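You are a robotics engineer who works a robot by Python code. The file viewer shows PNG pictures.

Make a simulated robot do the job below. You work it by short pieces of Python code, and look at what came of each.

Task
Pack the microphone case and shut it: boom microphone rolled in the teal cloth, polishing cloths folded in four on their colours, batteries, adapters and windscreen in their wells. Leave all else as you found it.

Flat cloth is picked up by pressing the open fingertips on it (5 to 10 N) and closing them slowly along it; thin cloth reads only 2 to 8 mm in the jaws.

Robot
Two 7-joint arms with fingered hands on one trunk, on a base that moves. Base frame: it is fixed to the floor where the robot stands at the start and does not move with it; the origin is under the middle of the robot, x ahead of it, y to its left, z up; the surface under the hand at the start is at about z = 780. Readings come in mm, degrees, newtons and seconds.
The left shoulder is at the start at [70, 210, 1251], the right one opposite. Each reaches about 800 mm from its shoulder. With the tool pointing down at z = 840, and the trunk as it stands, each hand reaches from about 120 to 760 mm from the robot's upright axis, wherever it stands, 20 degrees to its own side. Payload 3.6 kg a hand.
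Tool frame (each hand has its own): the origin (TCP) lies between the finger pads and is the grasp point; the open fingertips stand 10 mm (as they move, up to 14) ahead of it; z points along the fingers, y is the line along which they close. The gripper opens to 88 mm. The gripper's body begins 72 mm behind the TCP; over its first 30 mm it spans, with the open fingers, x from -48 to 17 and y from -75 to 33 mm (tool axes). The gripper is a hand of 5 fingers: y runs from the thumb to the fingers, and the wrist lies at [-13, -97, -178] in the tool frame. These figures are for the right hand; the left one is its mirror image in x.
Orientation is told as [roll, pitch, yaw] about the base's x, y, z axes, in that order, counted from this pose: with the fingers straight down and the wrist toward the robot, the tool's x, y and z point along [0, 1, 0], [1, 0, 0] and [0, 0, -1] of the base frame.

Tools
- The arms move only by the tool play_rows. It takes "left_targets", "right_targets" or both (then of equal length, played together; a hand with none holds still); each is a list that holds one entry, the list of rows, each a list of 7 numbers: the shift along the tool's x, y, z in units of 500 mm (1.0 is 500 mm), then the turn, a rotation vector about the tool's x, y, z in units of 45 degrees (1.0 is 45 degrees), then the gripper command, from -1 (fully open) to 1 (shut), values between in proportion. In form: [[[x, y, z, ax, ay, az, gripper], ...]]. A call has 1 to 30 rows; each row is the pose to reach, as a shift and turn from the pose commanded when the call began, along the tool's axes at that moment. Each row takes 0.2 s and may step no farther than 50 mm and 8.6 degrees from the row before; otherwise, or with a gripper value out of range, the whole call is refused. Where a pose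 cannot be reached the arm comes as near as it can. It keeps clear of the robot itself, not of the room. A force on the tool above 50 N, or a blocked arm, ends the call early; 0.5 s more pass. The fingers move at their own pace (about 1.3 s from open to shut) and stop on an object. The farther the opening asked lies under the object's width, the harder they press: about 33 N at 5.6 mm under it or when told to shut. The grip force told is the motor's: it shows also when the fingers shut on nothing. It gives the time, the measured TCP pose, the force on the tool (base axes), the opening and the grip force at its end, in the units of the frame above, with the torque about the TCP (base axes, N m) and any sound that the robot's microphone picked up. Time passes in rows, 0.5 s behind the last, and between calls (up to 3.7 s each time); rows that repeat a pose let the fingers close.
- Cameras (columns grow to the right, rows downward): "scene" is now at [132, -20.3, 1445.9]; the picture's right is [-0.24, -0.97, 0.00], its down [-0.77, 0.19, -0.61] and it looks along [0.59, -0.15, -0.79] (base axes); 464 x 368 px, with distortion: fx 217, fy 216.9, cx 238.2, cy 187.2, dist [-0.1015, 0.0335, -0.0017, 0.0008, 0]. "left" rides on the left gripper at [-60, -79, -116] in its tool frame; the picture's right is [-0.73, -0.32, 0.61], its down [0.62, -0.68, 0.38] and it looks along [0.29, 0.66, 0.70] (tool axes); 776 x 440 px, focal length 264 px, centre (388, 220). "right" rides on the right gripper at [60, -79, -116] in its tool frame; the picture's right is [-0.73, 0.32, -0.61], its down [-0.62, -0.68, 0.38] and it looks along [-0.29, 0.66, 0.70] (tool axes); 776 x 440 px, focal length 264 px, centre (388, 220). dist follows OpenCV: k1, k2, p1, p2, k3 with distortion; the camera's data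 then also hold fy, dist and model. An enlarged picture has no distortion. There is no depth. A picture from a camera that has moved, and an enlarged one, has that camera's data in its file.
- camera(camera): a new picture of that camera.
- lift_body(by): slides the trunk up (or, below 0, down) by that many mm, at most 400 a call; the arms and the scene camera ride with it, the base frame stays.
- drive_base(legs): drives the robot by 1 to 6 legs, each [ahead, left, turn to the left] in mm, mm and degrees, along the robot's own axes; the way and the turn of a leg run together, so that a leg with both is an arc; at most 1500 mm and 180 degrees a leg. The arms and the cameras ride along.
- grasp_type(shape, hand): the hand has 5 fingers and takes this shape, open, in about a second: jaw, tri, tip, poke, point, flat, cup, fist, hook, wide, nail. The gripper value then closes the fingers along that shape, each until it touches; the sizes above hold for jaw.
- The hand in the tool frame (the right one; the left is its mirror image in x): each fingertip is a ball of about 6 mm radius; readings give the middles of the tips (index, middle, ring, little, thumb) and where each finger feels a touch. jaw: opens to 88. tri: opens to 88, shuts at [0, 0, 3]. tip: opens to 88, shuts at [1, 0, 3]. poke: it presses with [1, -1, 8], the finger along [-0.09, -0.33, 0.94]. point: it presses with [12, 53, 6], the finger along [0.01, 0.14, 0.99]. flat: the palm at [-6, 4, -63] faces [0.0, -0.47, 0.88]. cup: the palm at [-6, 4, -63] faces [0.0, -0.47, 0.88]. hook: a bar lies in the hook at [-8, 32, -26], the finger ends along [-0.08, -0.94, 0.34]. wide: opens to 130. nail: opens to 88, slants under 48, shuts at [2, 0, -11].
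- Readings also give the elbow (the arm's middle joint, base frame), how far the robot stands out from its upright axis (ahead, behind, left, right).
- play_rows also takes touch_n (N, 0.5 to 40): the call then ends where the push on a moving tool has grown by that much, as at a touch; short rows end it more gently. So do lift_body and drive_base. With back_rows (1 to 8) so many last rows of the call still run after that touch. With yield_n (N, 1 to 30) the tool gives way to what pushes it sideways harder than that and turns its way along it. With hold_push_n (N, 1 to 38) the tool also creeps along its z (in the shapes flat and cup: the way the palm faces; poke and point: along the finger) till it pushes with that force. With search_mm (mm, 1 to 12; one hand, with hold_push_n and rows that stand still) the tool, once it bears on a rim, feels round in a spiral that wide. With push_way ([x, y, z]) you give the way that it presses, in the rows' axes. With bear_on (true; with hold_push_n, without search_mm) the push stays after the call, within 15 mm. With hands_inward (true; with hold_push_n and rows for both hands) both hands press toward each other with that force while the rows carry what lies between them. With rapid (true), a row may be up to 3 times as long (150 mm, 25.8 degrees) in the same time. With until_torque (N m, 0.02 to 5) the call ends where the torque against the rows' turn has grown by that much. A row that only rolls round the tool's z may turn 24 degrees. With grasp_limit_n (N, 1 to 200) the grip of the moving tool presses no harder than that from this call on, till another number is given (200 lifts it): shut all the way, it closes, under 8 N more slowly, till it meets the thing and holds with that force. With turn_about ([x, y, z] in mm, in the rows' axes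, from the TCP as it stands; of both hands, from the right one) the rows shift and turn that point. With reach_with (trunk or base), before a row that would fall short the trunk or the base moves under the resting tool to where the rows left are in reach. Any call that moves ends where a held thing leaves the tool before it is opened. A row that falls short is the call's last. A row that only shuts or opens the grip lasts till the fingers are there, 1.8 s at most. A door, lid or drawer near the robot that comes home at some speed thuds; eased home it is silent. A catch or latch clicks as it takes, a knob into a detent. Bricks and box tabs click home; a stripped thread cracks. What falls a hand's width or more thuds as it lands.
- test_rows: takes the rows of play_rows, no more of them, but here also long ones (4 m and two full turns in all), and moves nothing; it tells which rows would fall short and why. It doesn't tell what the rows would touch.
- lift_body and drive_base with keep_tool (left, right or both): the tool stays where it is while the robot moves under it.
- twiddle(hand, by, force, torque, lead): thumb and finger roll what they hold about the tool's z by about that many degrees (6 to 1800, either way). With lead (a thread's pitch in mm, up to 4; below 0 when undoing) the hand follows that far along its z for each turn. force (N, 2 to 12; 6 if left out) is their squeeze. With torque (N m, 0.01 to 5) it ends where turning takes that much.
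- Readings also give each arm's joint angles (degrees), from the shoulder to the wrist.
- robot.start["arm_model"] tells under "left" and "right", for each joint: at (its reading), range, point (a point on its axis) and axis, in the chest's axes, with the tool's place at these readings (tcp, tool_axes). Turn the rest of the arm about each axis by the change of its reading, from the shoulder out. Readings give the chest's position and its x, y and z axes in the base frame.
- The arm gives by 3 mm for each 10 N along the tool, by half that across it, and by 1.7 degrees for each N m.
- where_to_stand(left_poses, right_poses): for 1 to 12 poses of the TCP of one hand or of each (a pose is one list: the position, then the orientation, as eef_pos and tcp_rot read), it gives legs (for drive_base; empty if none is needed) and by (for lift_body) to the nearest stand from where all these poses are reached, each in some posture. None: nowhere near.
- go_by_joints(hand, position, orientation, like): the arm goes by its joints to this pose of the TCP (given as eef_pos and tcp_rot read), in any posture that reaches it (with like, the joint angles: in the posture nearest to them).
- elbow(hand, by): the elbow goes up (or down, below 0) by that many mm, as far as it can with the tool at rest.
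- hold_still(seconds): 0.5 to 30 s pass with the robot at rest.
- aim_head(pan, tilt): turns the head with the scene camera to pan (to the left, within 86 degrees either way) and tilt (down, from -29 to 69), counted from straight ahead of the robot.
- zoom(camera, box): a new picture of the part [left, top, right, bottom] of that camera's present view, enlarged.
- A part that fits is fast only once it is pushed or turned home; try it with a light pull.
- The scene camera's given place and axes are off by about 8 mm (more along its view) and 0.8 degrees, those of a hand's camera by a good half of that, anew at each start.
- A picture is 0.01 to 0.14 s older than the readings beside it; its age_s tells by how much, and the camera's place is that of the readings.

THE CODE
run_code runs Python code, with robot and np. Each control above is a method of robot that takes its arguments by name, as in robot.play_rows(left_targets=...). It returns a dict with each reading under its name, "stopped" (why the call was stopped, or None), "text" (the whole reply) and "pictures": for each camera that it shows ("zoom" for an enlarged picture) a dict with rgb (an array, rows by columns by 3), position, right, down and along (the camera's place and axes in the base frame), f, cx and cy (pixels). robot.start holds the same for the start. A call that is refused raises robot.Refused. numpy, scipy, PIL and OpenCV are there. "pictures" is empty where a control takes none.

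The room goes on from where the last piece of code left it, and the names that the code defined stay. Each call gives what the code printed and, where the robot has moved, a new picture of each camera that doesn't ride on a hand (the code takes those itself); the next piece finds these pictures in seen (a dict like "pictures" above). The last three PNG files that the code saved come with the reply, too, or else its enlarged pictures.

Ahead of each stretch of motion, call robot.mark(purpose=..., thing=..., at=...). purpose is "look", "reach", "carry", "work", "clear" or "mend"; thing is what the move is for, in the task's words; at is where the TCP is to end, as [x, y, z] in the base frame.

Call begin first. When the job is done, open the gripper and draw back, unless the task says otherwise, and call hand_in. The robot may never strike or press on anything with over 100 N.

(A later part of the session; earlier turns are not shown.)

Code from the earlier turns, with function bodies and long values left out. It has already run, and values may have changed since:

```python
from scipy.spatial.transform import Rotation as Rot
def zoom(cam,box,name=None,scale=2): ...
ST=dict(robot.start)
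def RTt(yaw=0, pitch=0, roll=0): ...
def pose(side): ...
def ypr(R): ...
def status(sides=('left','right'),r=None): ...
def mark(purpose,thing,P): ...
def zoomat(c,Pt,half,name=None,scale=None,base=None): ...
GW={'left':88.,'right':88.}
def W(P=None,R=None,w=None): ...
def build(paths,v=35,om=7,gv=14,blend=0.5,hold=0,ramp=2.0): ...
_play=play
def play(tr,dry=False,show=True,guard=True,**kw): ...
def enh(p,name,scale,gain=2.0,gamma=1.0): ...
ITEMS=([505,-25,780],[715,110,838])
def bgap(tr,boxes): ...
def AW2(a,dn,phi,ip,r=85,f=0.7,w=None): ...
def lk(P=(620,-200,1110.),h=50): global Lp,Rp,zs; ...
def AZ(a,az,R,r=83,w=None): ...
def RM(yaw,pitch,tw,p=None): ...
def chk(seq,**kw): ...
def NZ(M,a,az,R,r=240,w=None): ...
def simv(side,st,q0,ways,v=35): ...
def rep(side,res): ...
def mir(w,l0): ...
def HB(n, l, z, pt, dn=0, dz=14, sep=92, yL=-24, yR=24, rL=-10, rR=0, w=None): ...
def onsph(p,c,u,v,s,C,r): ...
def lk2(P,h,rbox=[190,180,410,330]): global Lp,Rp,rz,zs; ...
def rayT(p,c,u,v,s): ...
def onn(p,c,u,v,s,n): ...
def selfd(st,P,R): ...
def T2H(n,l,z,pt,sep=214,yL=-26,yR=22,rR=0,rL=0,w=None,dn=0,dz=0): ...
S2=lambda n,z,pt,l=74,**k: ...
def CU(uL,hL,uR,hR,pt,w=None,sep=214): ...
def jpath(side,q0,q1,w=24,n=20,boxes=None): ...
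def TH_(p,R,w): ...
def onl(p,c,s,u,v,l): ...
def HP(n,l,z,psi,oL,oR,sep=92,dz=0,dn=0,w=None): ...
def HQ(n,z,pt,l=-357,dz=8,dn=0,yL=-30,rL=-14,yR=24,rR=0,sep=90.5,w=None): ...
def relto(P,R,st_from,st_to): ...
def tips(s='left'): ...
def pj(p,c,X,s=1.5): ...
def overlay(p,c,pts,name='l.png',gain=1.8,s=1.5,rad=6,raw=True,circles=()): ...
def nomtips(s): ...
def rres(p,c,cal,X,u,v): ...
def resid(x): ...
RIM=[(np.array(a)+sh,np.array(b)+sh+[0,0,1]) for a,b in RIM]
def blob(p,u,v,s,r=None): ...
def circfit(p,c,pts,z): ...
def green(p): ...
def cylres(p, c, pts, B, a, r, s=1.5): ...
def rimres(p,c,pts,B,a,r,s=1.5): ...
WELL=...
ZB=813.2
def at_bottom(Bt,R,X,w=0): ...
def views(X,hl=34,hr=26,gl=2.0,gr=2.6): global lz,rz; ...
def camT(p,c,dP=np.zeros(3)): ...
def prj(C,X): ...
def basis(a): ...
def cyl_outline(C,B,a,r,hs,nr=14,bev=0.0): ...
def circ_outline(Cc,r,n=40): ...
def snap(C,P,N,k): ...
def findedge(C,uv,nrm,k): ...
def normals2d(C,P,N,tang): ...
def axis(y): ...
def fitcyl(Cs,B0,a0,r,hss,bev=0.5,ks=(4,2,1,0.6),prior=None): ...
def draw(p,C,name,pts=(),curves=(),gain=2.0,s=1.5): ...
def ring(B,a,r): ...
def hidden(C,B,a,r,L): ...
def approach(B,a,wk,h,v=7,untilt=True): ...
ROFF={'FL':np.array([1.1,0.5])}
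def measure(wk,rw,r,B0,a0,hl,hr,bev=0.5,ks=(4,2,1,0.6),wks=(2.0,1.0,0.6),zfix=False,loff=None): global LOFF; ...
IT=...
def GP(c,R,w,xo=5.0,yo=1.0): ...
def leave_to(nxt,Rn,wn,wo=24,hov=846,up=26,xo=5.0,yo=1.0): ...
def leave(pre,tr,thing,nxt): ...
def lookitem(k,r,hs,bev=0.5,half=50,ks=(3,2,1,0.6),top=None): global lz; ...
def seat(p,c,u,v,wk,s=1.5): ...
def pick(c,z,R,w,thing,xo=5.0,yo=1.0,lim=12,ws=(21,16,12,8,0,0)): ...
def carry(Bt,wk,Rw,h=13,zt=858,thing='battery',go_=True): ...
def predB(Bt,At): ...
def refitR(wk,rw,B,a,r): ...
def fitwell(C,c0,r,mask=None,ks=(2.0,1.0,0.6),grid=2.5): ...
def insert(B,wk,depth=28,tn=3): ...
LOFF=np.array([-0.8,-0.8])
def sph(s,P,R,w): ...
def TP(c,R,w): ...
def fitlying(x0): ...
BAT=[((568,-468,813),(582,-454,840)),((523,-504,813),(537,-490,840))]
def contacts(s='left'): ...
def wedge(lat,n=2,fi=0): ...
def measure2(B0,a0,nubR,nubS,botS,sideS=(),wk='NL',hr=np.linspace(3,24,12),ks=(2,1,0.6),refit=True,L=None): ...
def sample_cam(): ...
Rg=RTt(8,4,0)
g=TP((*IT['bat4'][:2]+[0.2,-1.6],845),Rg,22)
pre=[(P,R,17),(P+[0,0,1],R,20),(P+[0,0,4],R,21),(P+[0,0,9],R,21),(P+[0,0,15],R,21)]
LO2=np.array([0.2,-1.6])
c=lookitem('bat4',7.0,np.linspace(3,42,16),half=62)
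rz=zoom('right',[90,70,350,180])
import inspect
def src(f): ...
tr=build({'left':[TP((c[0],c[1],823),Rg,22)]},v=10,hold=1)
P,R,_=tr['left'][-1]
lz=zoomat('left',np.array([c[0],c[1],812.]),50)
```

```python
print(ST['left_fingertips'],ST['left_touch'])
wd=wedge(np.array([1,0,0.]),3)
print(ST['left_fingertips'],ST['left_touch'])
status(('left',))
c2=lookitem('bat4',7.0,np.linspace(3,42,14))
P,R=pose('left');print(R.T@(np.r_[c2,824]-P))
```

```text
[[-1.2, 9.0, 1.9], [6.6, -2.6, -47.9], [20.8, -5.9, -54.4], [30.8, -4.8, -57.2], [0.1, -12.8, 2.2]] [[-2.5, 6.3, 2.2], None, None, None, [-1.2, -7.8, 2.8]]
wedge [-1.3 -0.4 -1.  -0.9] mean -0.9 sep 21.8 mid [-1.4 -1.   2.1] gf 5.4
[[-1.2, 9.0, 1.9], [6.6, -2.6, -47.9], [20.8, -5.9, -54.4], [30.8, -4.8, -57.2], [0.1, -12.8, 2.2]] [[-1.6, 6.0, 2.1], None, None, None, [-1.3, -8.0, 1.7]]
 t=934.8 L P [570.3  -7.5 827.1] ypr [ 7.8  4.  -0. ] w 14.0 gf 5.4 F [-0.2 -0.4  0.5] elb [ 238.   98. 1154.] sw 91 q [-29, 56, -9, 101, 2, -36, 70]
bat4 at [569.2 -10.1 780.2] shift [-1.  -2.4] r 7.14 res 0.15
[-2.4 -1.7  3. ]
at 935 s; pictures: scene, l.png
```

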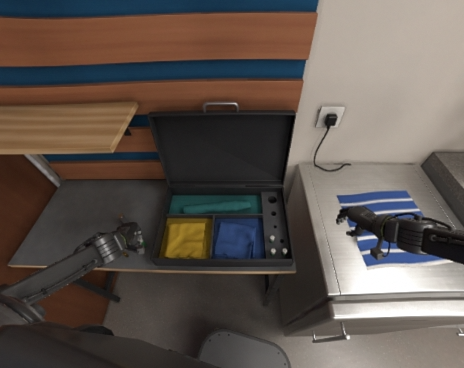

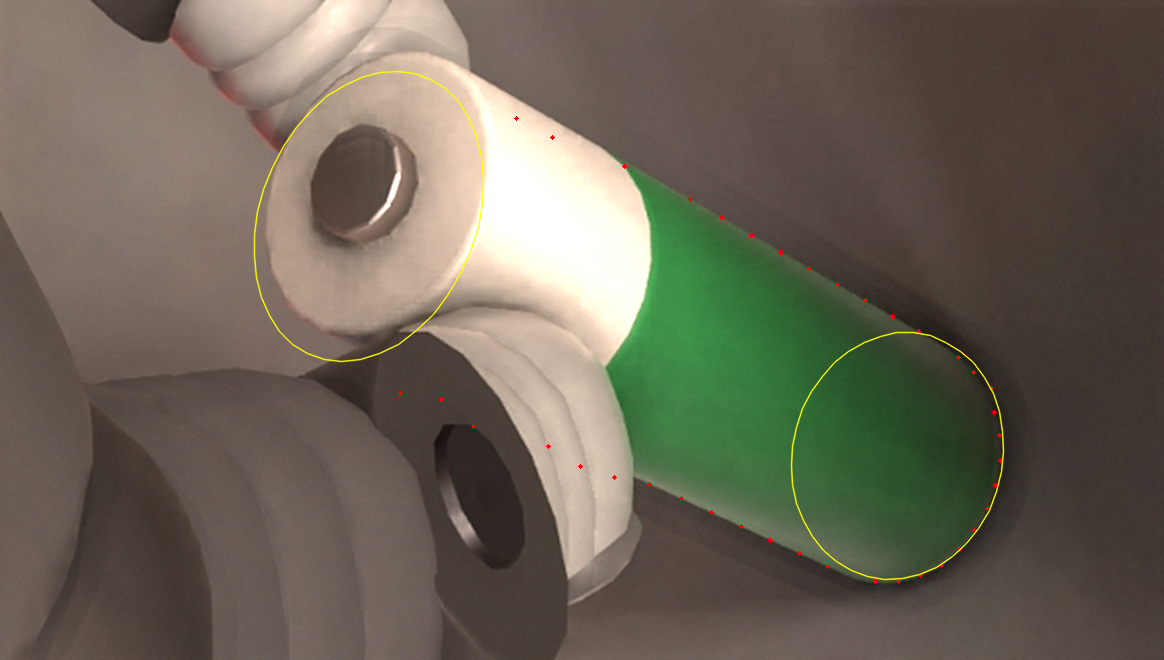

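```python
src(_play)
P,R=pose('left')
Pn=P+R@np.array([-1.9,-0.3,0.5])
mark('reach','battery',Pn)
r=play({'left':[(P,R,19),(P,R,19),(Pn,R,19),(Pn,R,19),(Pn,R,17),(Pn,R,14),(Pn,R,11),(Pn,R,6),(Pn,R,0),(Pn,R,0)]},grasp_limit_n=5)
wd=wedge(np.array([1,0,0.]),2)
print(ST['left_fingertips'],ST['left_touch'])
c2=lookitem('bat4',7.0,np.linspace(3,24,10))
P,R=pose('left');print(R.T@(np.r_[c2,824]-P))
```

```text
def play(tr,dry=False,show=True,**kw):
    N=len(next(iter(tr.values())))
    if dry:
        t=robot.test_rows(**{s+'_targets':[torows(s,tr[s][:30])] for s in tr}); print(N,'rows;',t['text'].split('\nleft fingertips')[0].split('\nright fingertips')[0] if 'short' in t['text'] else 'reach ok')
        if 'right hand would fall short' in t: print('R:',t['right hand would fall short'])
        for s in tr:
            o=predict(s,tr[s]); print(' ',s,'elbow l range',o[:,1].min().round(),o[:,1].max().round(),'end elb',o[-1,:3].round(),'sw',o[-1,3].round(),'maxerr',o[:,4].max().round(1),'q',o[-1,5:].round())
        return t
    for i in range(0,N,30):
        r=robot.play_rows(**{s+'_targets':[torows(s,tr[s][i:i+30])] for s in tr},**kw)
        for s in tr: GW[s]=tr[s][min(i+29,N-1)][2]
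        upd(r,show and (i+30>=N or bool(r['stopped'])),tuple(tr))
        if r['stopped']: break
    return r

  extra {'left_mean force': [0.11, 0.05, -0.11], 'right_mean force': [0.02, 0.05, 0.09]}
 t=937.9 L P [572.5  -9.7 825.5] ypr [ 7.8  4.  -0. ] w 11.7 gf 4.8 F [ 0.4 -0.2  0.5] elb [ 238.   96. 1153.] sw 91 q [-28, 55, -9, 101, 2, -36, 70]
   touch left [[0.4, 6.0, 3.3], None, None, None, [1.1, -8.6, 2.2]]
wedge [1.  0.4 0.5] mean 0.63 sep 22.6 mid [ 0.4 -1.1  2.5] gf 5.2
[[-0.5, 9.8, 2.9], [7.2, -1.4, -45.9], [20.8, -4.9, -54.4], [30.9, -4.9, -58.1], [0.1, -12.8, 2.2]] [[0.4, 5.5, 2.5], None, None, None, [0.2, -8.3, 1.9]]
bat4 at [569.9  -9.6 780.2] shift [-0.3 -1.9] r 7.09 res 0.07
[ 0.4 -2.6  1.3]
at 939 s; pictures: scene, l.png
```

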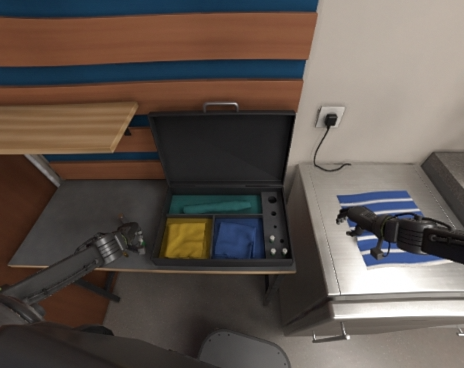

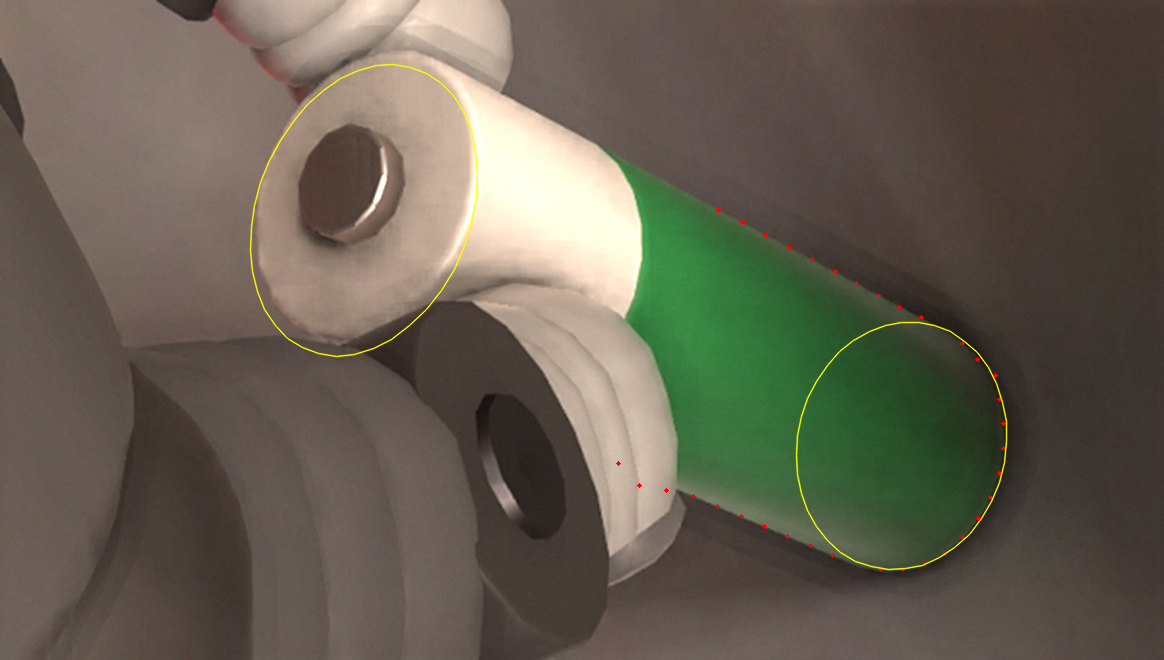

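```python
BAT.append(((523,-468,813),(537,-454,840)))
P,R=pose('left')
cb=P+R@np.array([0.3,-1.4,2.5])
Bt=R.T@(np.r_[cb[:2],780.2]-P);At=R.T@np.array([0,0,1.]);print(Bt,At)
Rw=Rot.from_euler('z',-30,degrees=True).as_matrix()@R;print(ypr(Rw))
tr=carry(Bt,'FR',Rw,h=13,zt=862)
print(bgap(tr,BAT))
e=at_bottom(Bt,Rw,(*WELL['FR'],ZB-15));print(bgap({'left':[e]},RIM),bgap({'left':[e]},BAT))
```

```text
[ 0.3 -4.4 45.1] [ 0.   0.1 -1. ]
[-22.2   4.   -0. ]
n 22 hgap (101, 19, (15, 15))
  left err 0.0 elb [ 355. -172. 1043.   25.] q [ 20.   7. -52.  88. -10. -67.  49.] qmin [-35.   7. -52.  88. -10. -76.  48.] qmax [ 20.  63.  -2. 123.   7. -37.  73.]
{'left': (27.5, 20.0, 2.0, 0.0)}
[[571.0, -10.0, 786.0], [571.0, -10.0, 802.0], [571.0, -15.0, 826.0], [571.0, -34.0, 850.0], [572.0, -60.0, 862.0], [572.0, -91.0, 862.0], [572.0, -122.0, 862.0], [572.0, -154.0, 863.0], [573.0, -185.0, 863.0], [573.0, -217.0, 863.0], [573.0, -248.0, 863.0], [573.0, -280.0, 863.0], [574.0, -311.0, 863.0], [574.0, -343.0, 864.0], [574.0, -374.0, 864.0], [575.0, -406.0, 864.0], [575.0, -437.0, 861.0], [575.0, -467.0, 855.0], [575.0, -488.0, 846.0], [575.0, -495.0, 832.0], [575.0, -497.0, 826.0], [575.0, -497.0, 826.0]]
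{'left': (32.7, 20.0, 0.0, 4.0)}
{'left': (5.7, 0.0, 2.0, 1.0)} {'left': (17.4, 0.0, 0.0, 16.0)}
at 939 s; pictures: none, as the robot has not moved
```

```python
mark('carry','battery',tr['left'][-1][0])
r=play(tr)
views((*WELL['FR'],833),45,34)
B0,a0=predB(Bt,At);print(B0,a0)
```

```text
t=944.4 L P [ 576.5 -497.4  871.7] ypr [-22.    3.8   0.1] w 11.1 gf 5.3 F [ 0.4 -0.6  0.1] elb [ 352. -179. 1041.] sw 25 q [20, 7, -52, 88, -10, -67, 49]
   touch left [[0.5, 6.1, 2.9], None, None, None, [1.0, -8.2, 2.7]]
[ 575.4 -496.6  826.4] [ 0. -0.  1.]
at 944 s; pictures: scene, l.png, r.png
```

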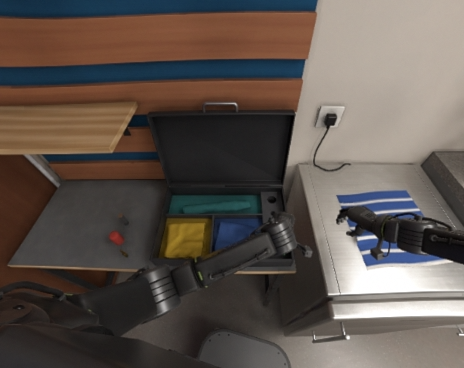

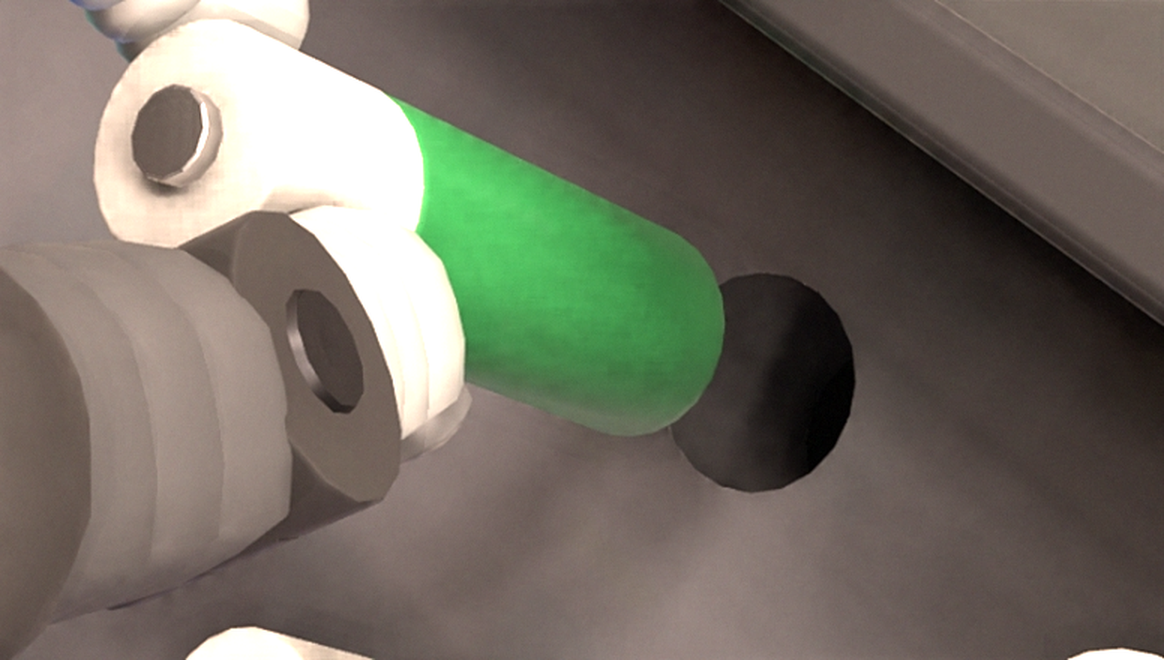

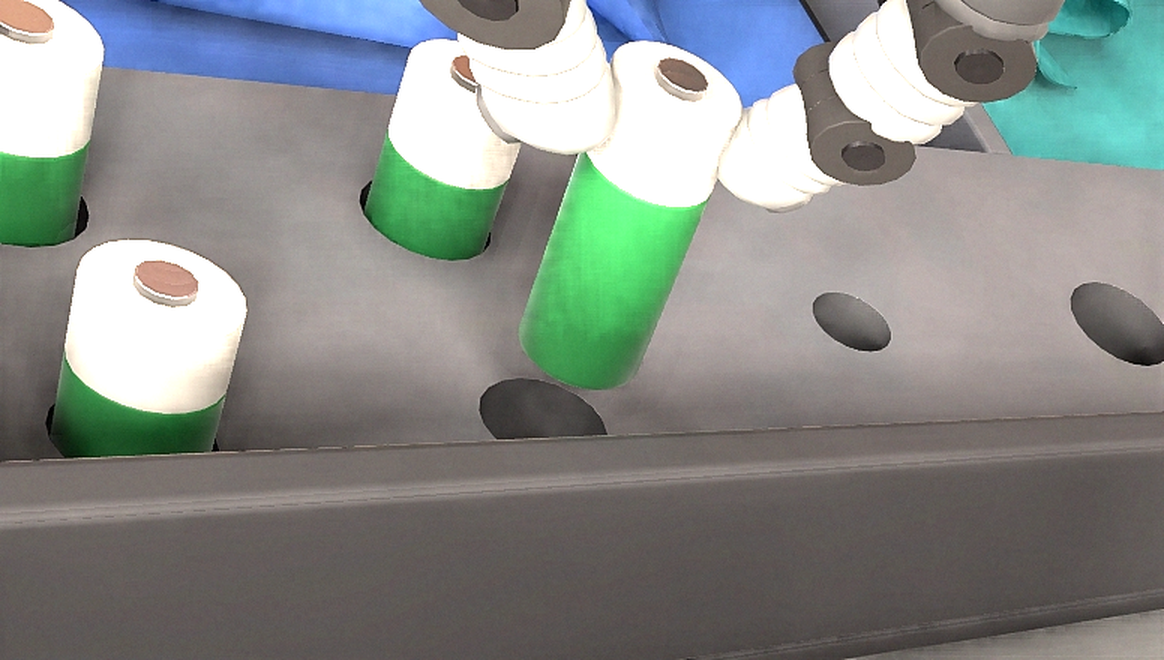

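```python
LOFF=np.array([0.,0.])
B,a=measure('FR',7.5,7.0,B0,a0,np.linspace(2,26,10),np.linspace(3,32,10),ks=(3,2,1,0.6),wks=(3,2,1,0.6))
```

```text
L sees well off [-1.2 -2. ] r 7.5 n 39 res 0.02
  bottom off [-0.4  0.1 16.9] tilt deg (n,l) [-1.1  0.5] r 6.93 res 0.06
at 944 s; pictures: l.png, r.png
```

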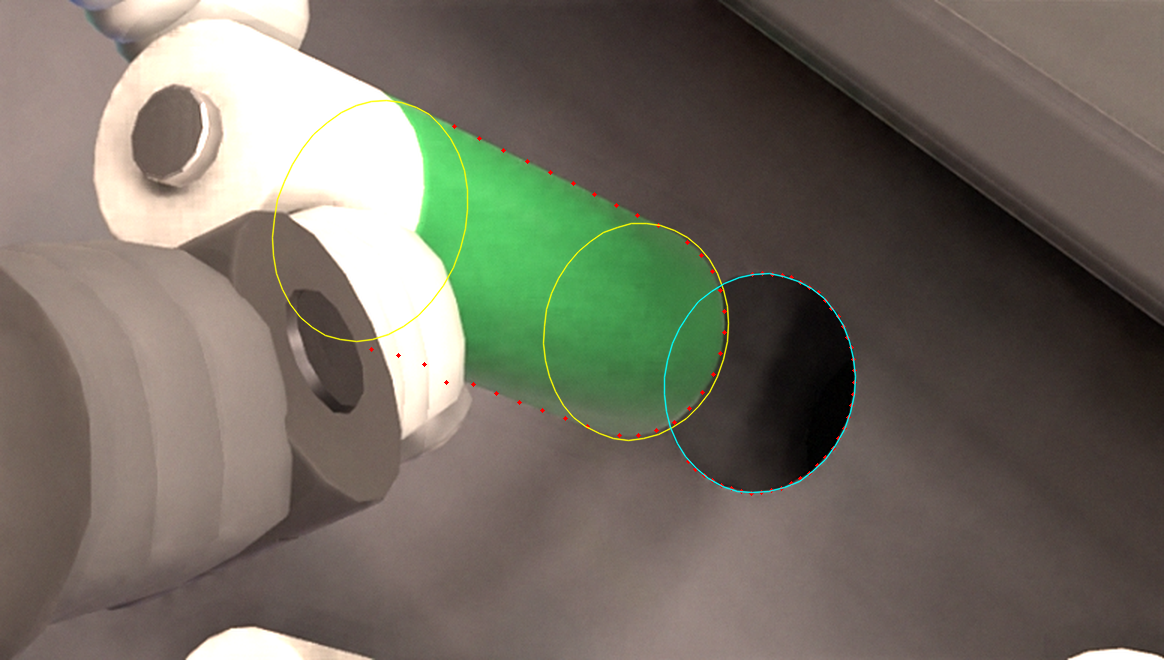

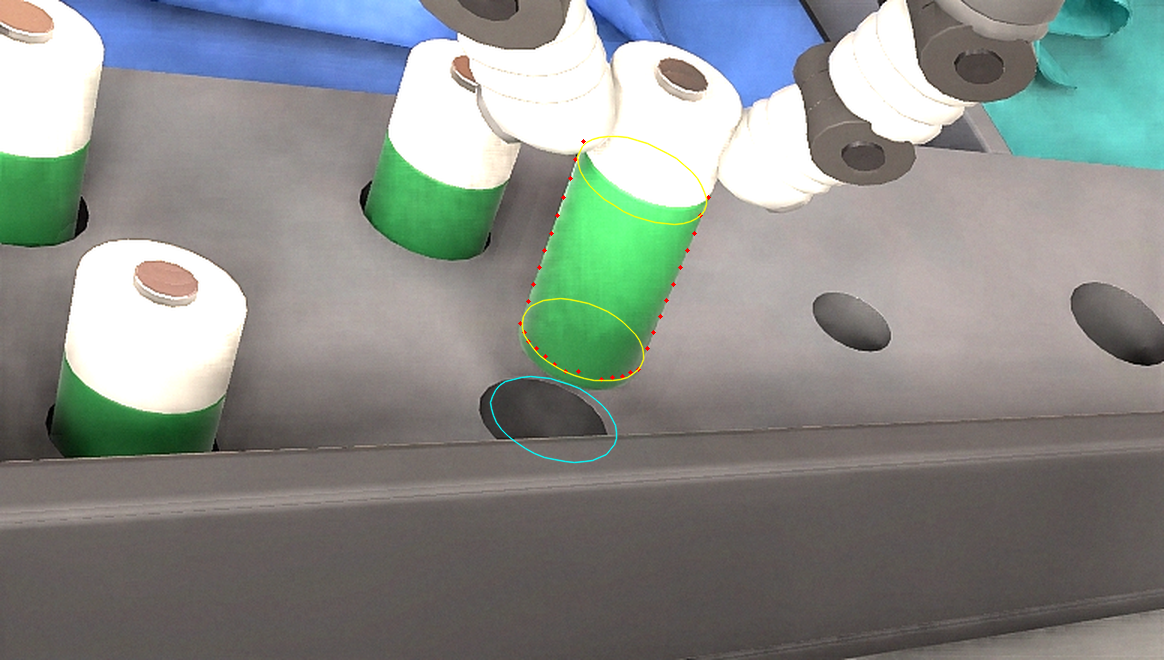

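```python
def refitR2(wk,rw,B,a,r,grid=2.5):
    C=camT(rz,'right');c0=np.array(WELL[wk]);w,E,mm=fitwell(C,c0+ROFF[wk],rw+0.07,hidden(C,B+np.r_[ROFF[wk],0],a,r+0.5,50),grid=grid);d=w[:2]-c0-ROFF[wk];print('  R refit',d.round(2),len(E),mm.round(2),'r',w[2].round(2))
    if len(E)>=12 and mm<0.08: ROFF[wk]=w[:2]-c0
refitR2('FR',7.5,B,a,7.0)
B,a=measure('FR',7.5,7.0,B+np.array([0.6,0,-2.0]),a,np.linspace(2,17,8),np.linspace(3,32,10),ks=(1.5,1,0.6),wks=(3,2,1,0.6))
```

```text
R refit [-1.5 -0.4] 37 0.03 r 7.55
  L sees well off [-1.2 -2. ] r 7.49 n 40 res 0.02
  bottom off [ 1.1  0.5 14.5] tilt deg (n,l) [-0.9  0.5] r 6.96 res 0.04
at 944 s; pictures: l.png, r.png
```

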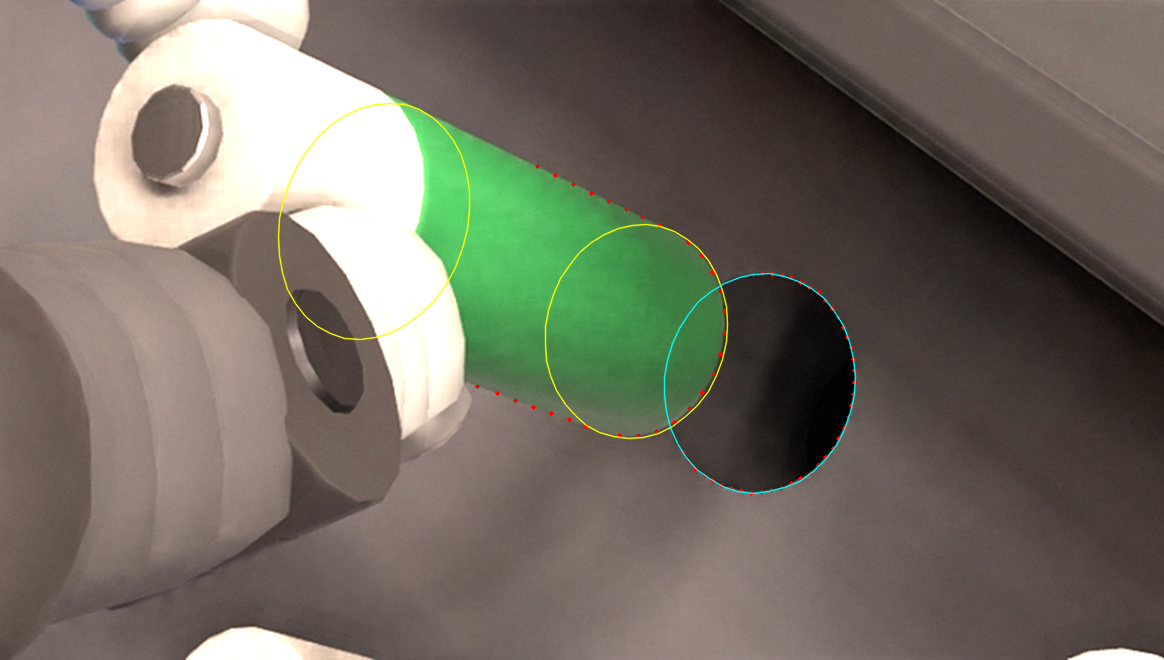

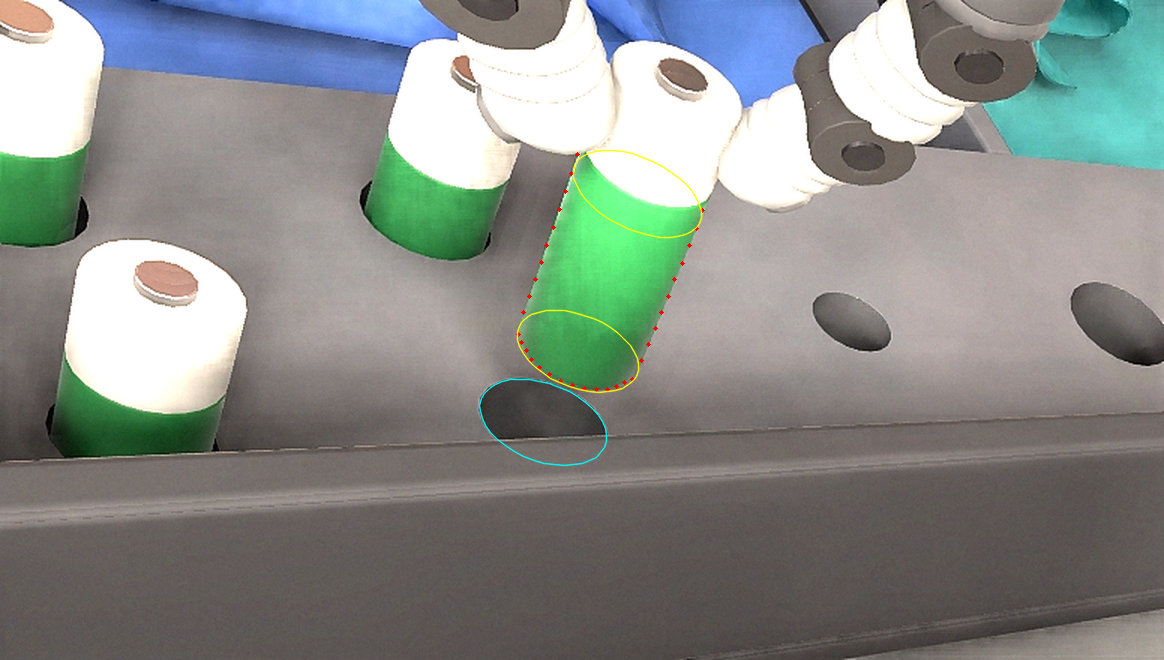

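```python
tr,X,a1=approach(B,a,'FR',3,untilt=False)
mark('carry','battery',tr['left'][-1][0])
play(tr)
views((*WELL['FR'],826),45,34)
refitR2('FR',7.5,X,a1,7.0)
B,a=measure('FR',7.5,7.0,X,a1,np.linspace(2,17,8),np.linspace(5,32,10),ks=(1.2,0.9,0.5),zfix=True)
```

```text
t=945.6 L P [ 574.4 -497.3  860.7] ypr [-22.    3.8   0.1] w 11.1 gf 5.1 F [-0.5 -0.2 -0.6] elb [ 352. -176. 1042.] sw 25 q [20, 6, -52, 86, -11, -65, 50]
   touch left [[0.2, 5.3, 2.4], None, None, None, [0.1, -8.7, 2.2]]
  R refit [0.1 0.1] 8 0.01 r 7.57
  L sees well off [-0.8 -0.9] r 7.51 n 25 res 0.03
  bottom off [-0.8  0.5  3. ] tilt deg (n,l) [-1.1  0.2] r 6.97 res 0.04
at 946 s; pictures: scene, l.png, r.png
```

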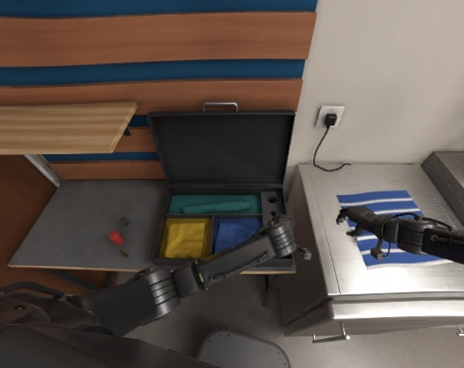

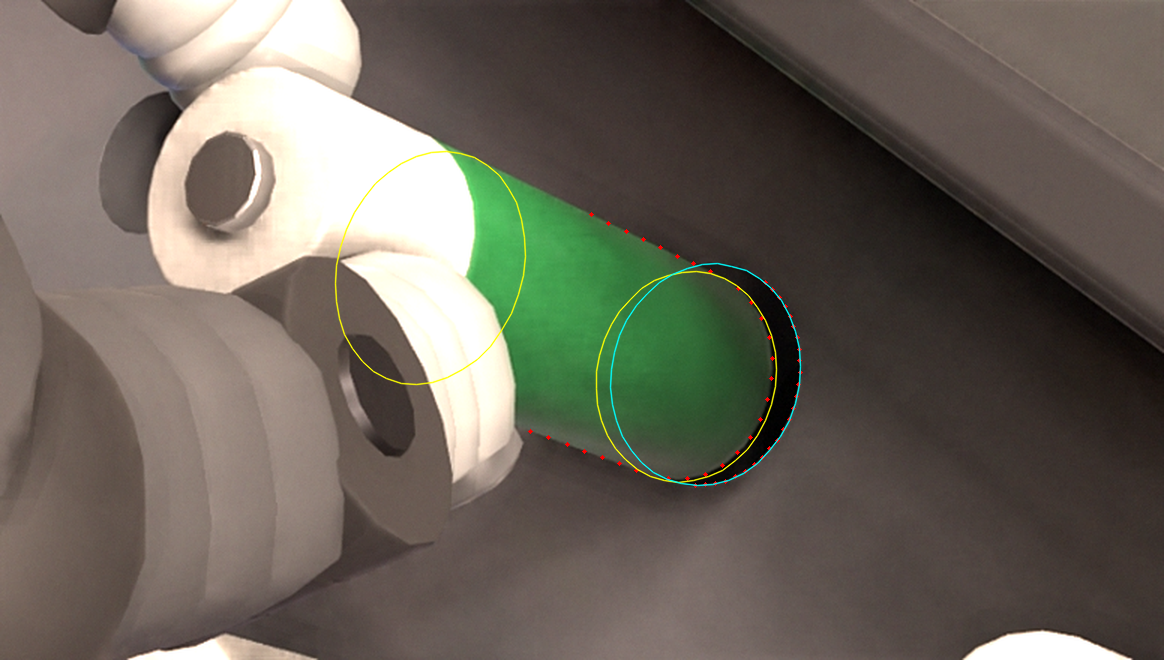

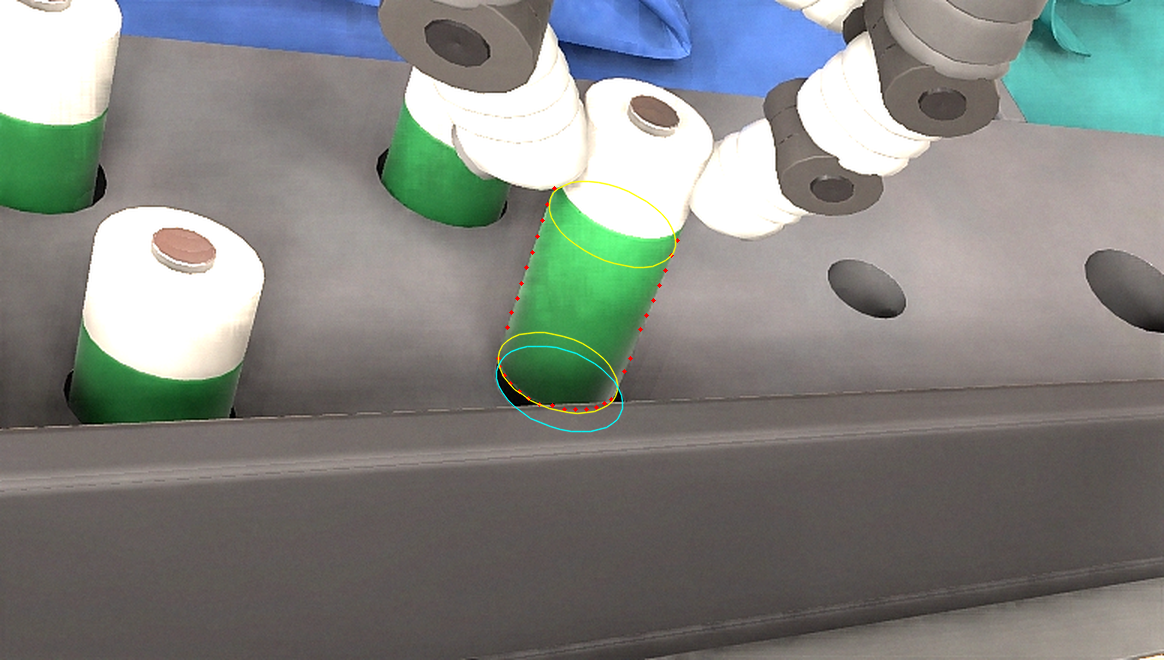

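```python
P,R=pose('left')
for d in (15,24,28):
    e=(P-[0,0,3+d],R,12);print(d,bgap({'left':[e]},RIM),bgap({'left':[e]},BAT))
THING='battery'
r=insert(B,'FR',24,3)
views((*WELL['FR'],826),45,34)
```

```text
15 {'left': (4.1, 0.0, 2.0, 1.0)} {'left': (11.1, 0.0, 1.0, 16.0)}
24 {'left': (0.8, 0.0, 2.0, 1.0)} {'left': (9.6, 0.0, 1.0, 16.0)}
28 {'left': (0.8, 0.0, 2.0, 1.0)} {'left': (8.7, 0.0, 1.0, 10.0)}
STOPPED: stopped in row 13 (left hand): the force on the tool changed by as much as was asked; the commanded pose now lies on the row's line, as far along as the tool got
 t=949.1 L P [ 575.6 -497.9  836. ] ypr [-22.    3.8   0.1] w 11.1 gf 5.0 F [ 0.4 -0.4 -0.1] elb [ 347. -186. 1041.] sw 24 q [19, 5, -52, 81, -13, -61, 52]
   touch left [[-0.3, 5.6, 2.8], None, None, None, [0.2, -7.9, 3.1]]
depth 21.7
at 949 s; pictures: scene, l.png, r.png
```

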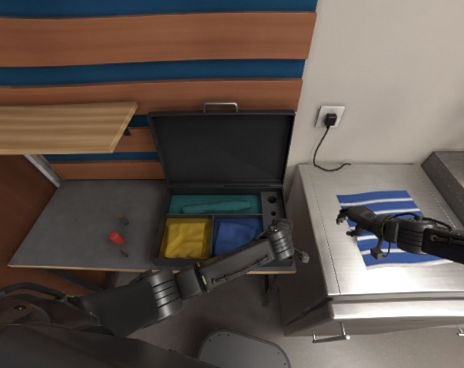

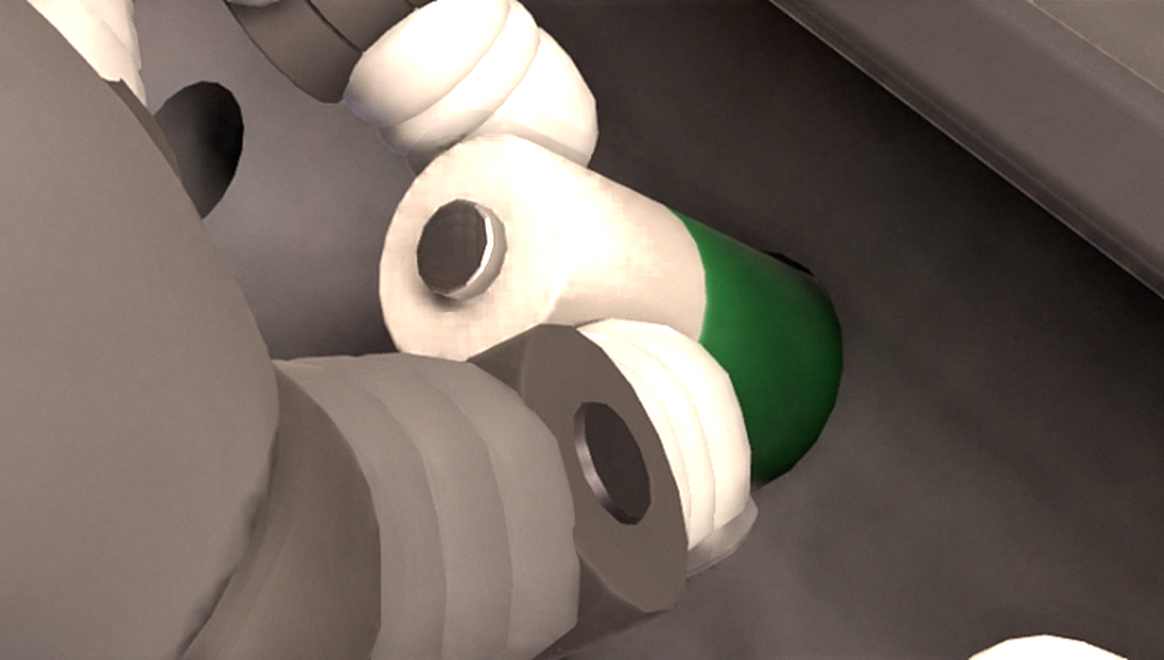

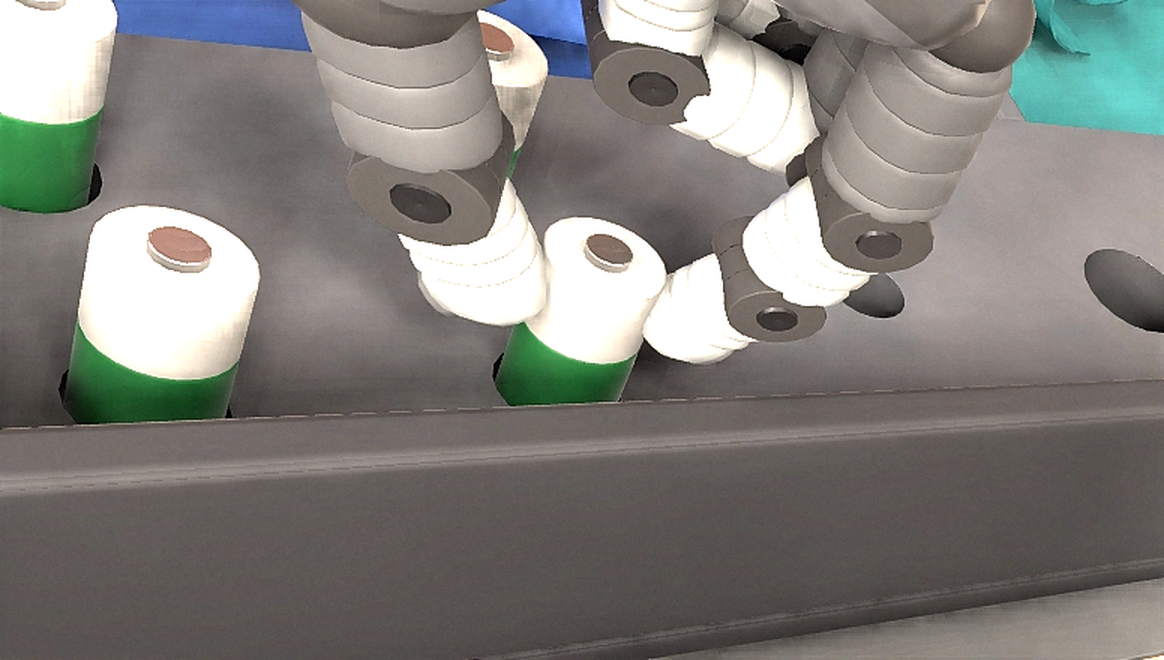

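```python
print(seat(rz,'right',608,248,'FR'),seat(rz,'right',179,245,'NR'))
zs=zoomat('scene',np.array([580,65,810.]),110);enh(zs,'s.png',1.5,2.0)
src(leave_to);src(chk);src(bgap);print(IT,LO2,ITEMS)
```

```text
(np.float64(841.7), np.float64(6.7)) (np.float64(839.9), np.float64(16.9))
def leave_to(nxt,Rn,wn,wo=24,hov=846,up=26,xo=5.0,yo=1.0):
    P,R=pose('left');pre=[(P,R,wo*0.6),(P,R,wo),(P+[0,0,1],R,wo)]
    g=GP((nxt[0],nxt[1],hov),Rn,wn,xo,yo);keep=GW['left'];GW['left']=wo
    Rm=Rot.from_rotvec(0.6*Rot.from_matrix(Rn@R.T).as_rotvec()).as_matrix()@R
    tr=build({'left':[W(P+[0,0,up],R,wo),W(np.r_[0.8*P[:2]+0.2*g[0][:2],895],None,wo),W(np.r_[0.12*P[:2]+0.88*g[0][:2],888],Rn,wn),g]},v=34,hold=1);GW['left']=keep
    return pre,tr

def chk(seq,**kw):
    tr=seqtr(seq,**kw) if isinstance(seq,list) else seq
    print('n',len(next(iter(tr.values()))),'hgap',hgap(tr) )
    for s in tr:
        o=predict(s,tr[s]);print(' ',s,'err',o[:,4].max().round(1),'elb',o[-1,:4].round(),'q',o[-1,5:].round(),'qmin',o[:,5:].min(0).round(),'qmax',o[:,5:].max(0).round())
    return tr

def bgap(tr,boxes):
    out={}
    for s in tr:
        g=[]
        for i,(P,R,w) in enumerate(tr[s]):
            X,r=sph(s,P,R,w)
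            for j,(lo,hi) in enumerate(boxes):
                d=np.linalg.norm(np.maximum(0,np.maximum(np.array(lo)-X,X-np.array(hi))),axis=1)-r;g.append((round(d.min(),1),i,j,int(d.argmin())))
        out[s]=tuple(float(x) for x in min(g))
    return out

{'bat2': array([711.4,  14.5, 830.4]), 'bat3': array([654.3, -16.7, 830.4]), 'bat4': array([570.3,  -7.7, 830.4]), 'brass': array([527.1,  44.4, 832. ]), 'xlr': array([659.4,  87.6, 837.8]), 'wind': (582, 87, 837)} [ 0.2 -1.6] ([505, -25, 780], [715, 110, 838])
at 949 s; pictures: s.png
```

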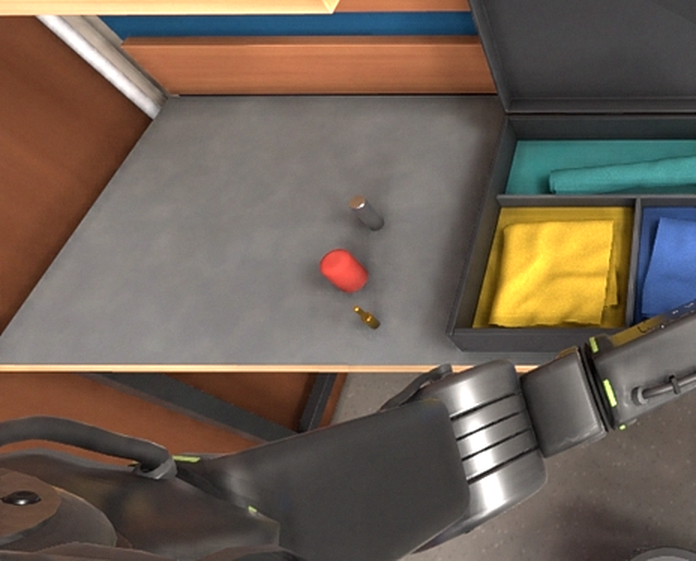

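```python
def leave_tip(nxt,Rn,wn,wo=20,hov=848,up=26,zc=893):
    P,R=pose('left');w0=ST['left_gripper_width'];pre=[(P,R,w0+2),(P,R,wo),(P+[0,0,1],R,wo)]
    g=TP((nxt[0],nxt[1],hov),Rn,wn);keep=GW['left'];GW['left']=wo
    tr=build({'left':[W(P+[0,0,up*0.5],R,wo),W(P+[0,0,up],R,wo),W(np.r_[0.85*P[:2]+0.15*g[0][:2],zc],None,wo),W(np.r_[0.12*P[:2]+0.88*g[0][:2],zc-5],Rn,wn),g]},v=[9,16,34,34,30],hold=1,blend=0.4);GW['left']=keep
    return pre,tr
OBS=[((565,71,780),(599,105,838)),((650,78,780),(669,97,838))]
BAT.append(((568,-504,813),(582,-490,840)))
Rg=RTt(6,4,0)
pre,tr=leave_tip(IT['brass'],Rg,17)
chk(tr);print(bgap(tr,RIM),bgap(tr,BAT[:3]),bgap(tr,OBS))
print([p.round().tolist() for p,_,_ in tr['left']])
e=TP((*IT['brass'][:2],822),Rg,17);print(bgap({'left':[e]},OBS))
e=TP((*IT['brass'][:2],798),Rg,20);print(bgap({'left':[e]},OBS))
```

```text
n 23 hgap (107, 2, (15, 15))
  left err 0.0 elb [ 231.  141. 1232.  116.] q [-54.  67.   5. 105.  -7. -27.  89.] qmin [-54.   5. -52.  82. -12. -70.  46.] qmax [ 19.  70.   5. 124.  -0. -27.  89.]
{'left': (0.1, 0.0, 2.0, 1.0)} {'left': (7.9, 0.0, 1.0, 16.0)} {'left': (25.2, 21.0, 0.0, 1.0)}
[[576.0, -498.0, 838.0], [576.0, -498.0, 845.0], [576.0, -497.0, 856.0], [574.0, -479.0, 869.0], [571.0, -449.0, 881.0], [568.0, -418.0, 891.0], [566.0, -387.0, 893.0], [563.0, -354.0, 892.0], [560.0, -322.0, 892.0], [557.0, -290.0, 891.0], [554.0, -258.0, 891.0], [551.0, -226.0, 891.0], [548.0, -193.0, 890.0], [545.0, -161.0, 890.0], [542.0, -129.0, 889.0], [540.0, -97.0, 889.0], [537.0, -64.0, 889.0], [534.0, -33.0, 888.0], [531.0, -5.0, 879.0], [529.0, 20.0, 865.0], [528.0, 38.0, 855.0], [527.0, 45.0, 851.0], [527.0, 45.0, 851.0]]
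{'left': (15.1, 0.0, 0.0, 6.0)}
{'left': (7.8, 0.0, 0.0, 6.0)}
at 949 s; pictures: none, as the robot has not moved
```

```python
print([j['range'] for j in robot.start['arm_model']['left']['joints']] if 'joints' in robot.start['arm_model']['left'] else robot.start['arm_model']['left'])
Rg=RTt(0,4,0)
pre,tr=leave_tip(IT['brass'],Rg,17,wo=17)
chk(tr);print(bgap(tr,RIM),bgap(tr,OBS))
mark('clear','battery',pre[-1][0]+[0,0,26])
play({'left':pre+tr['left'][:3]},show=False)
mark('reach','adapter',tr['left'][-1][0])
play({'left':tr['left'][3:]})
rz=zoomat('right',np.array([*WELL['FR'],826.]),34*2.6);enh(rz,'r.png',1.5,2.6)
lz=zoomat('left',np.array([*IT['brass'][:2],812.]),50);enh(lz,'l.png',1.5,1.8)
```

```text
{'at': [10.39, 42.4, -33.7, 127.52, 14.8, -80.84, 48.19], 'range': [[-66.0, 170.0], [-23.0, 147.0], [-147.0, 147.0], [2.0, 144.0], [-164.0, 164.0], [-81.0, 81.0], [-172.0, 172.0]], 'point': [[67.4, 142.8, 0.2], [67.4, 210.7, 0.2], [79.8, 272.8, -66.6], [134.5, 405.6, -228.9], [211.2, 345.3, -224.2], [334.1, 199.7, -170.5], [367.4, 199.7, -214.4]], 'axis': [[0.0, -1.0, 0.0003], [0.9832, 0.0001, 0.1825], [-0.1347, -0.6741, 0.7263], [-0.4432, -0.6145, -0.6526], [-0.6208, 0.7356, -0.271], [-0.5937, -0.667, -0.4502], [-0.6042, 0.0, 0.7968]], 'slides': [False, False, False, False, False, False, False], 'tcp': [431.5, 187.0, -348.1], 'tool_axes': [[-0.0003, 1.0, -0.0002], [1.0, 0.0003, 0.003], [0.003, -0.0002, -1.0]]}
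n 23 hgap (107, 2, (15, 15))
  left err 0.0 elb [ 236.  144. 1239.  119.] q [-55.  68.   5. 104.  -8. -21.  88.] qmin [-56.   5. -52.  82. -12. -70.  46.] qmax [ 19.  73.   6. 123.   1. -21.  88.]
{'left': (0.5, 0.0, 2.0, 1.0)} {'left': (27.4, 21.0, 0.0, 1.0)}
 t=956.3 L P [529.3  43.5 850.2] ypr [-0.3  3.6 -0.4] w 15.8 gf 0.2 F [0.  0.  0.2] elb [ 233.  134. 1233.] sw 117 q [-54, 67, 5, 103, -6, -20, 84]
at 956 s; pictures: scene, r.png, l.png
```

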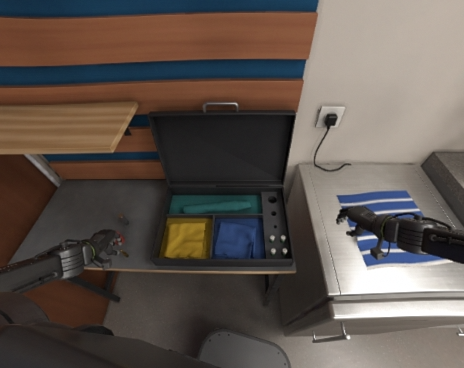

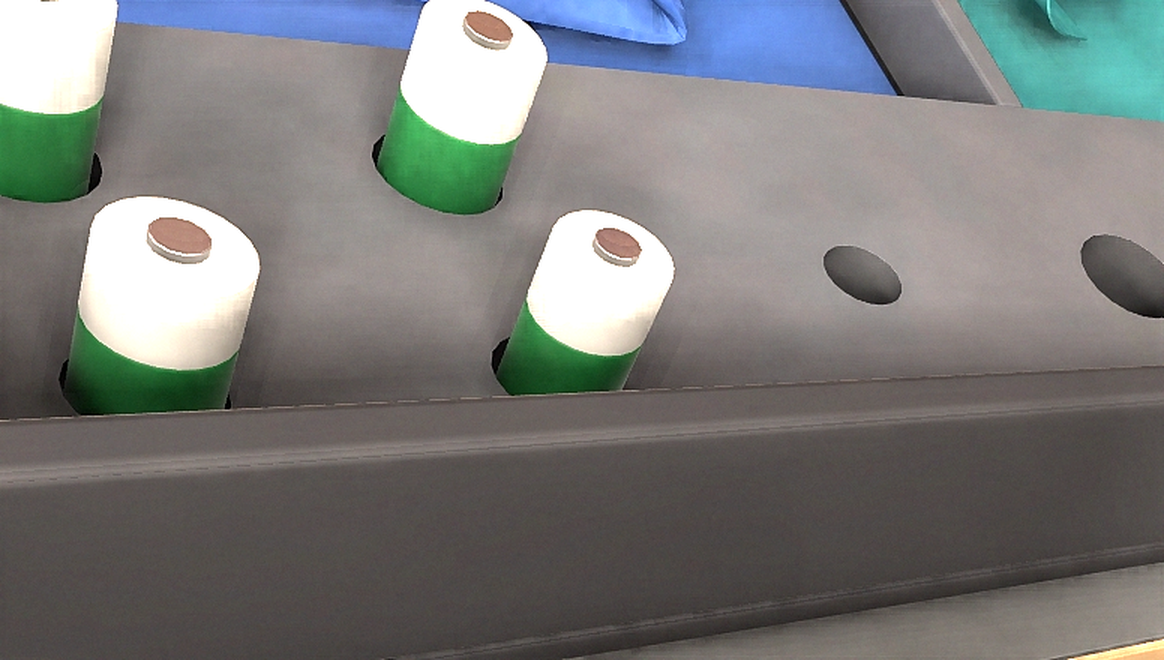

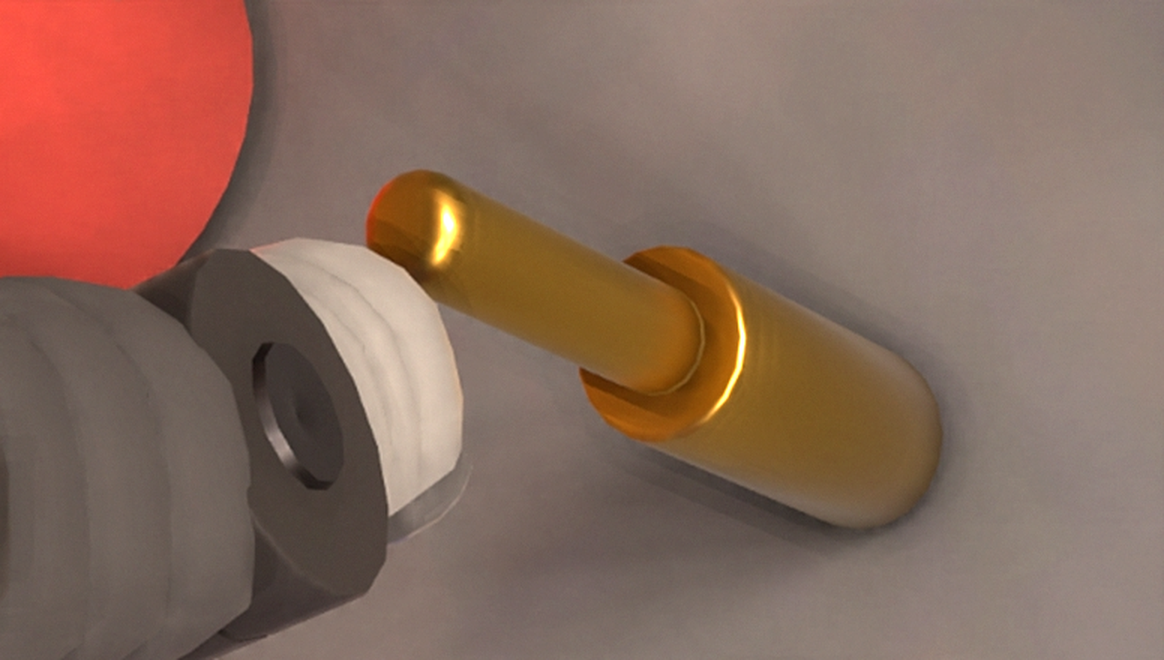

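```python
print(seat(rz,'right',617,244,'FR'),seat(rz,'right',179,236,'NR'),seat(rz,'right',488,27,'FL'))
def camtool():
    C=camT(lz,'left');P,R=pose('left');return R.T@(C['O']-P)
print(camtool())
c=lookitem('brass',5.5,np.linspace(2,20,10),top=803)
P,R=pose('left');print(camtool(),R.T@(np.r_[c,823]-P),ST['left_fingertips'])
C=camT(lz,'left')
x,Es,m=fitcyl([C],np.r_[c,805.],np.array([0,0,1.]),3.1,[np.linspace(2,22,10)],0.1,(1,0.6,0.4),lambda y:[(y[2]-805)*5,y[3]*300,y[4]*300])
print(x.round(2),m)
up=np.array([0,0,1.])
draw(lz,C,'l.png',Es,[(ring(np.r_[c,780.2],up,5.5),(255,255,0)),(ring(np.r_[c,805],up,5.5),(255,255,0)),(ring(np.r_[c,805],up,3.15),(0,255,255)),(ring(np.r_[c,830],up,3.15),(0,255,255))],1.8)
```

```text
(np.float64(843.4), np.float64(1.4)) (np.float64(842.4), np.float64(24.5)) (np.float64(842.8), np.float64(10.6))
[ -63.4  -75.  -116.5]
brass at [527.2  43.  780.2] shift [ 0.  -1.4] r 5.58 res 0.03
[ -63.4  -75.  -116.5] [-0.3 -3.8 27. ] [[0.1, 14.1, 4.1], [7.2, -2.7, -39.8], [20.8, -5.9, -46.5], [30.2, -7.1, -51.6], [0.4, -15.8, 2.6]]
[527.5  43.  805.    0.   -0.    3.1] 0.03531293175968977
at 956 s; pictures: l.png
```

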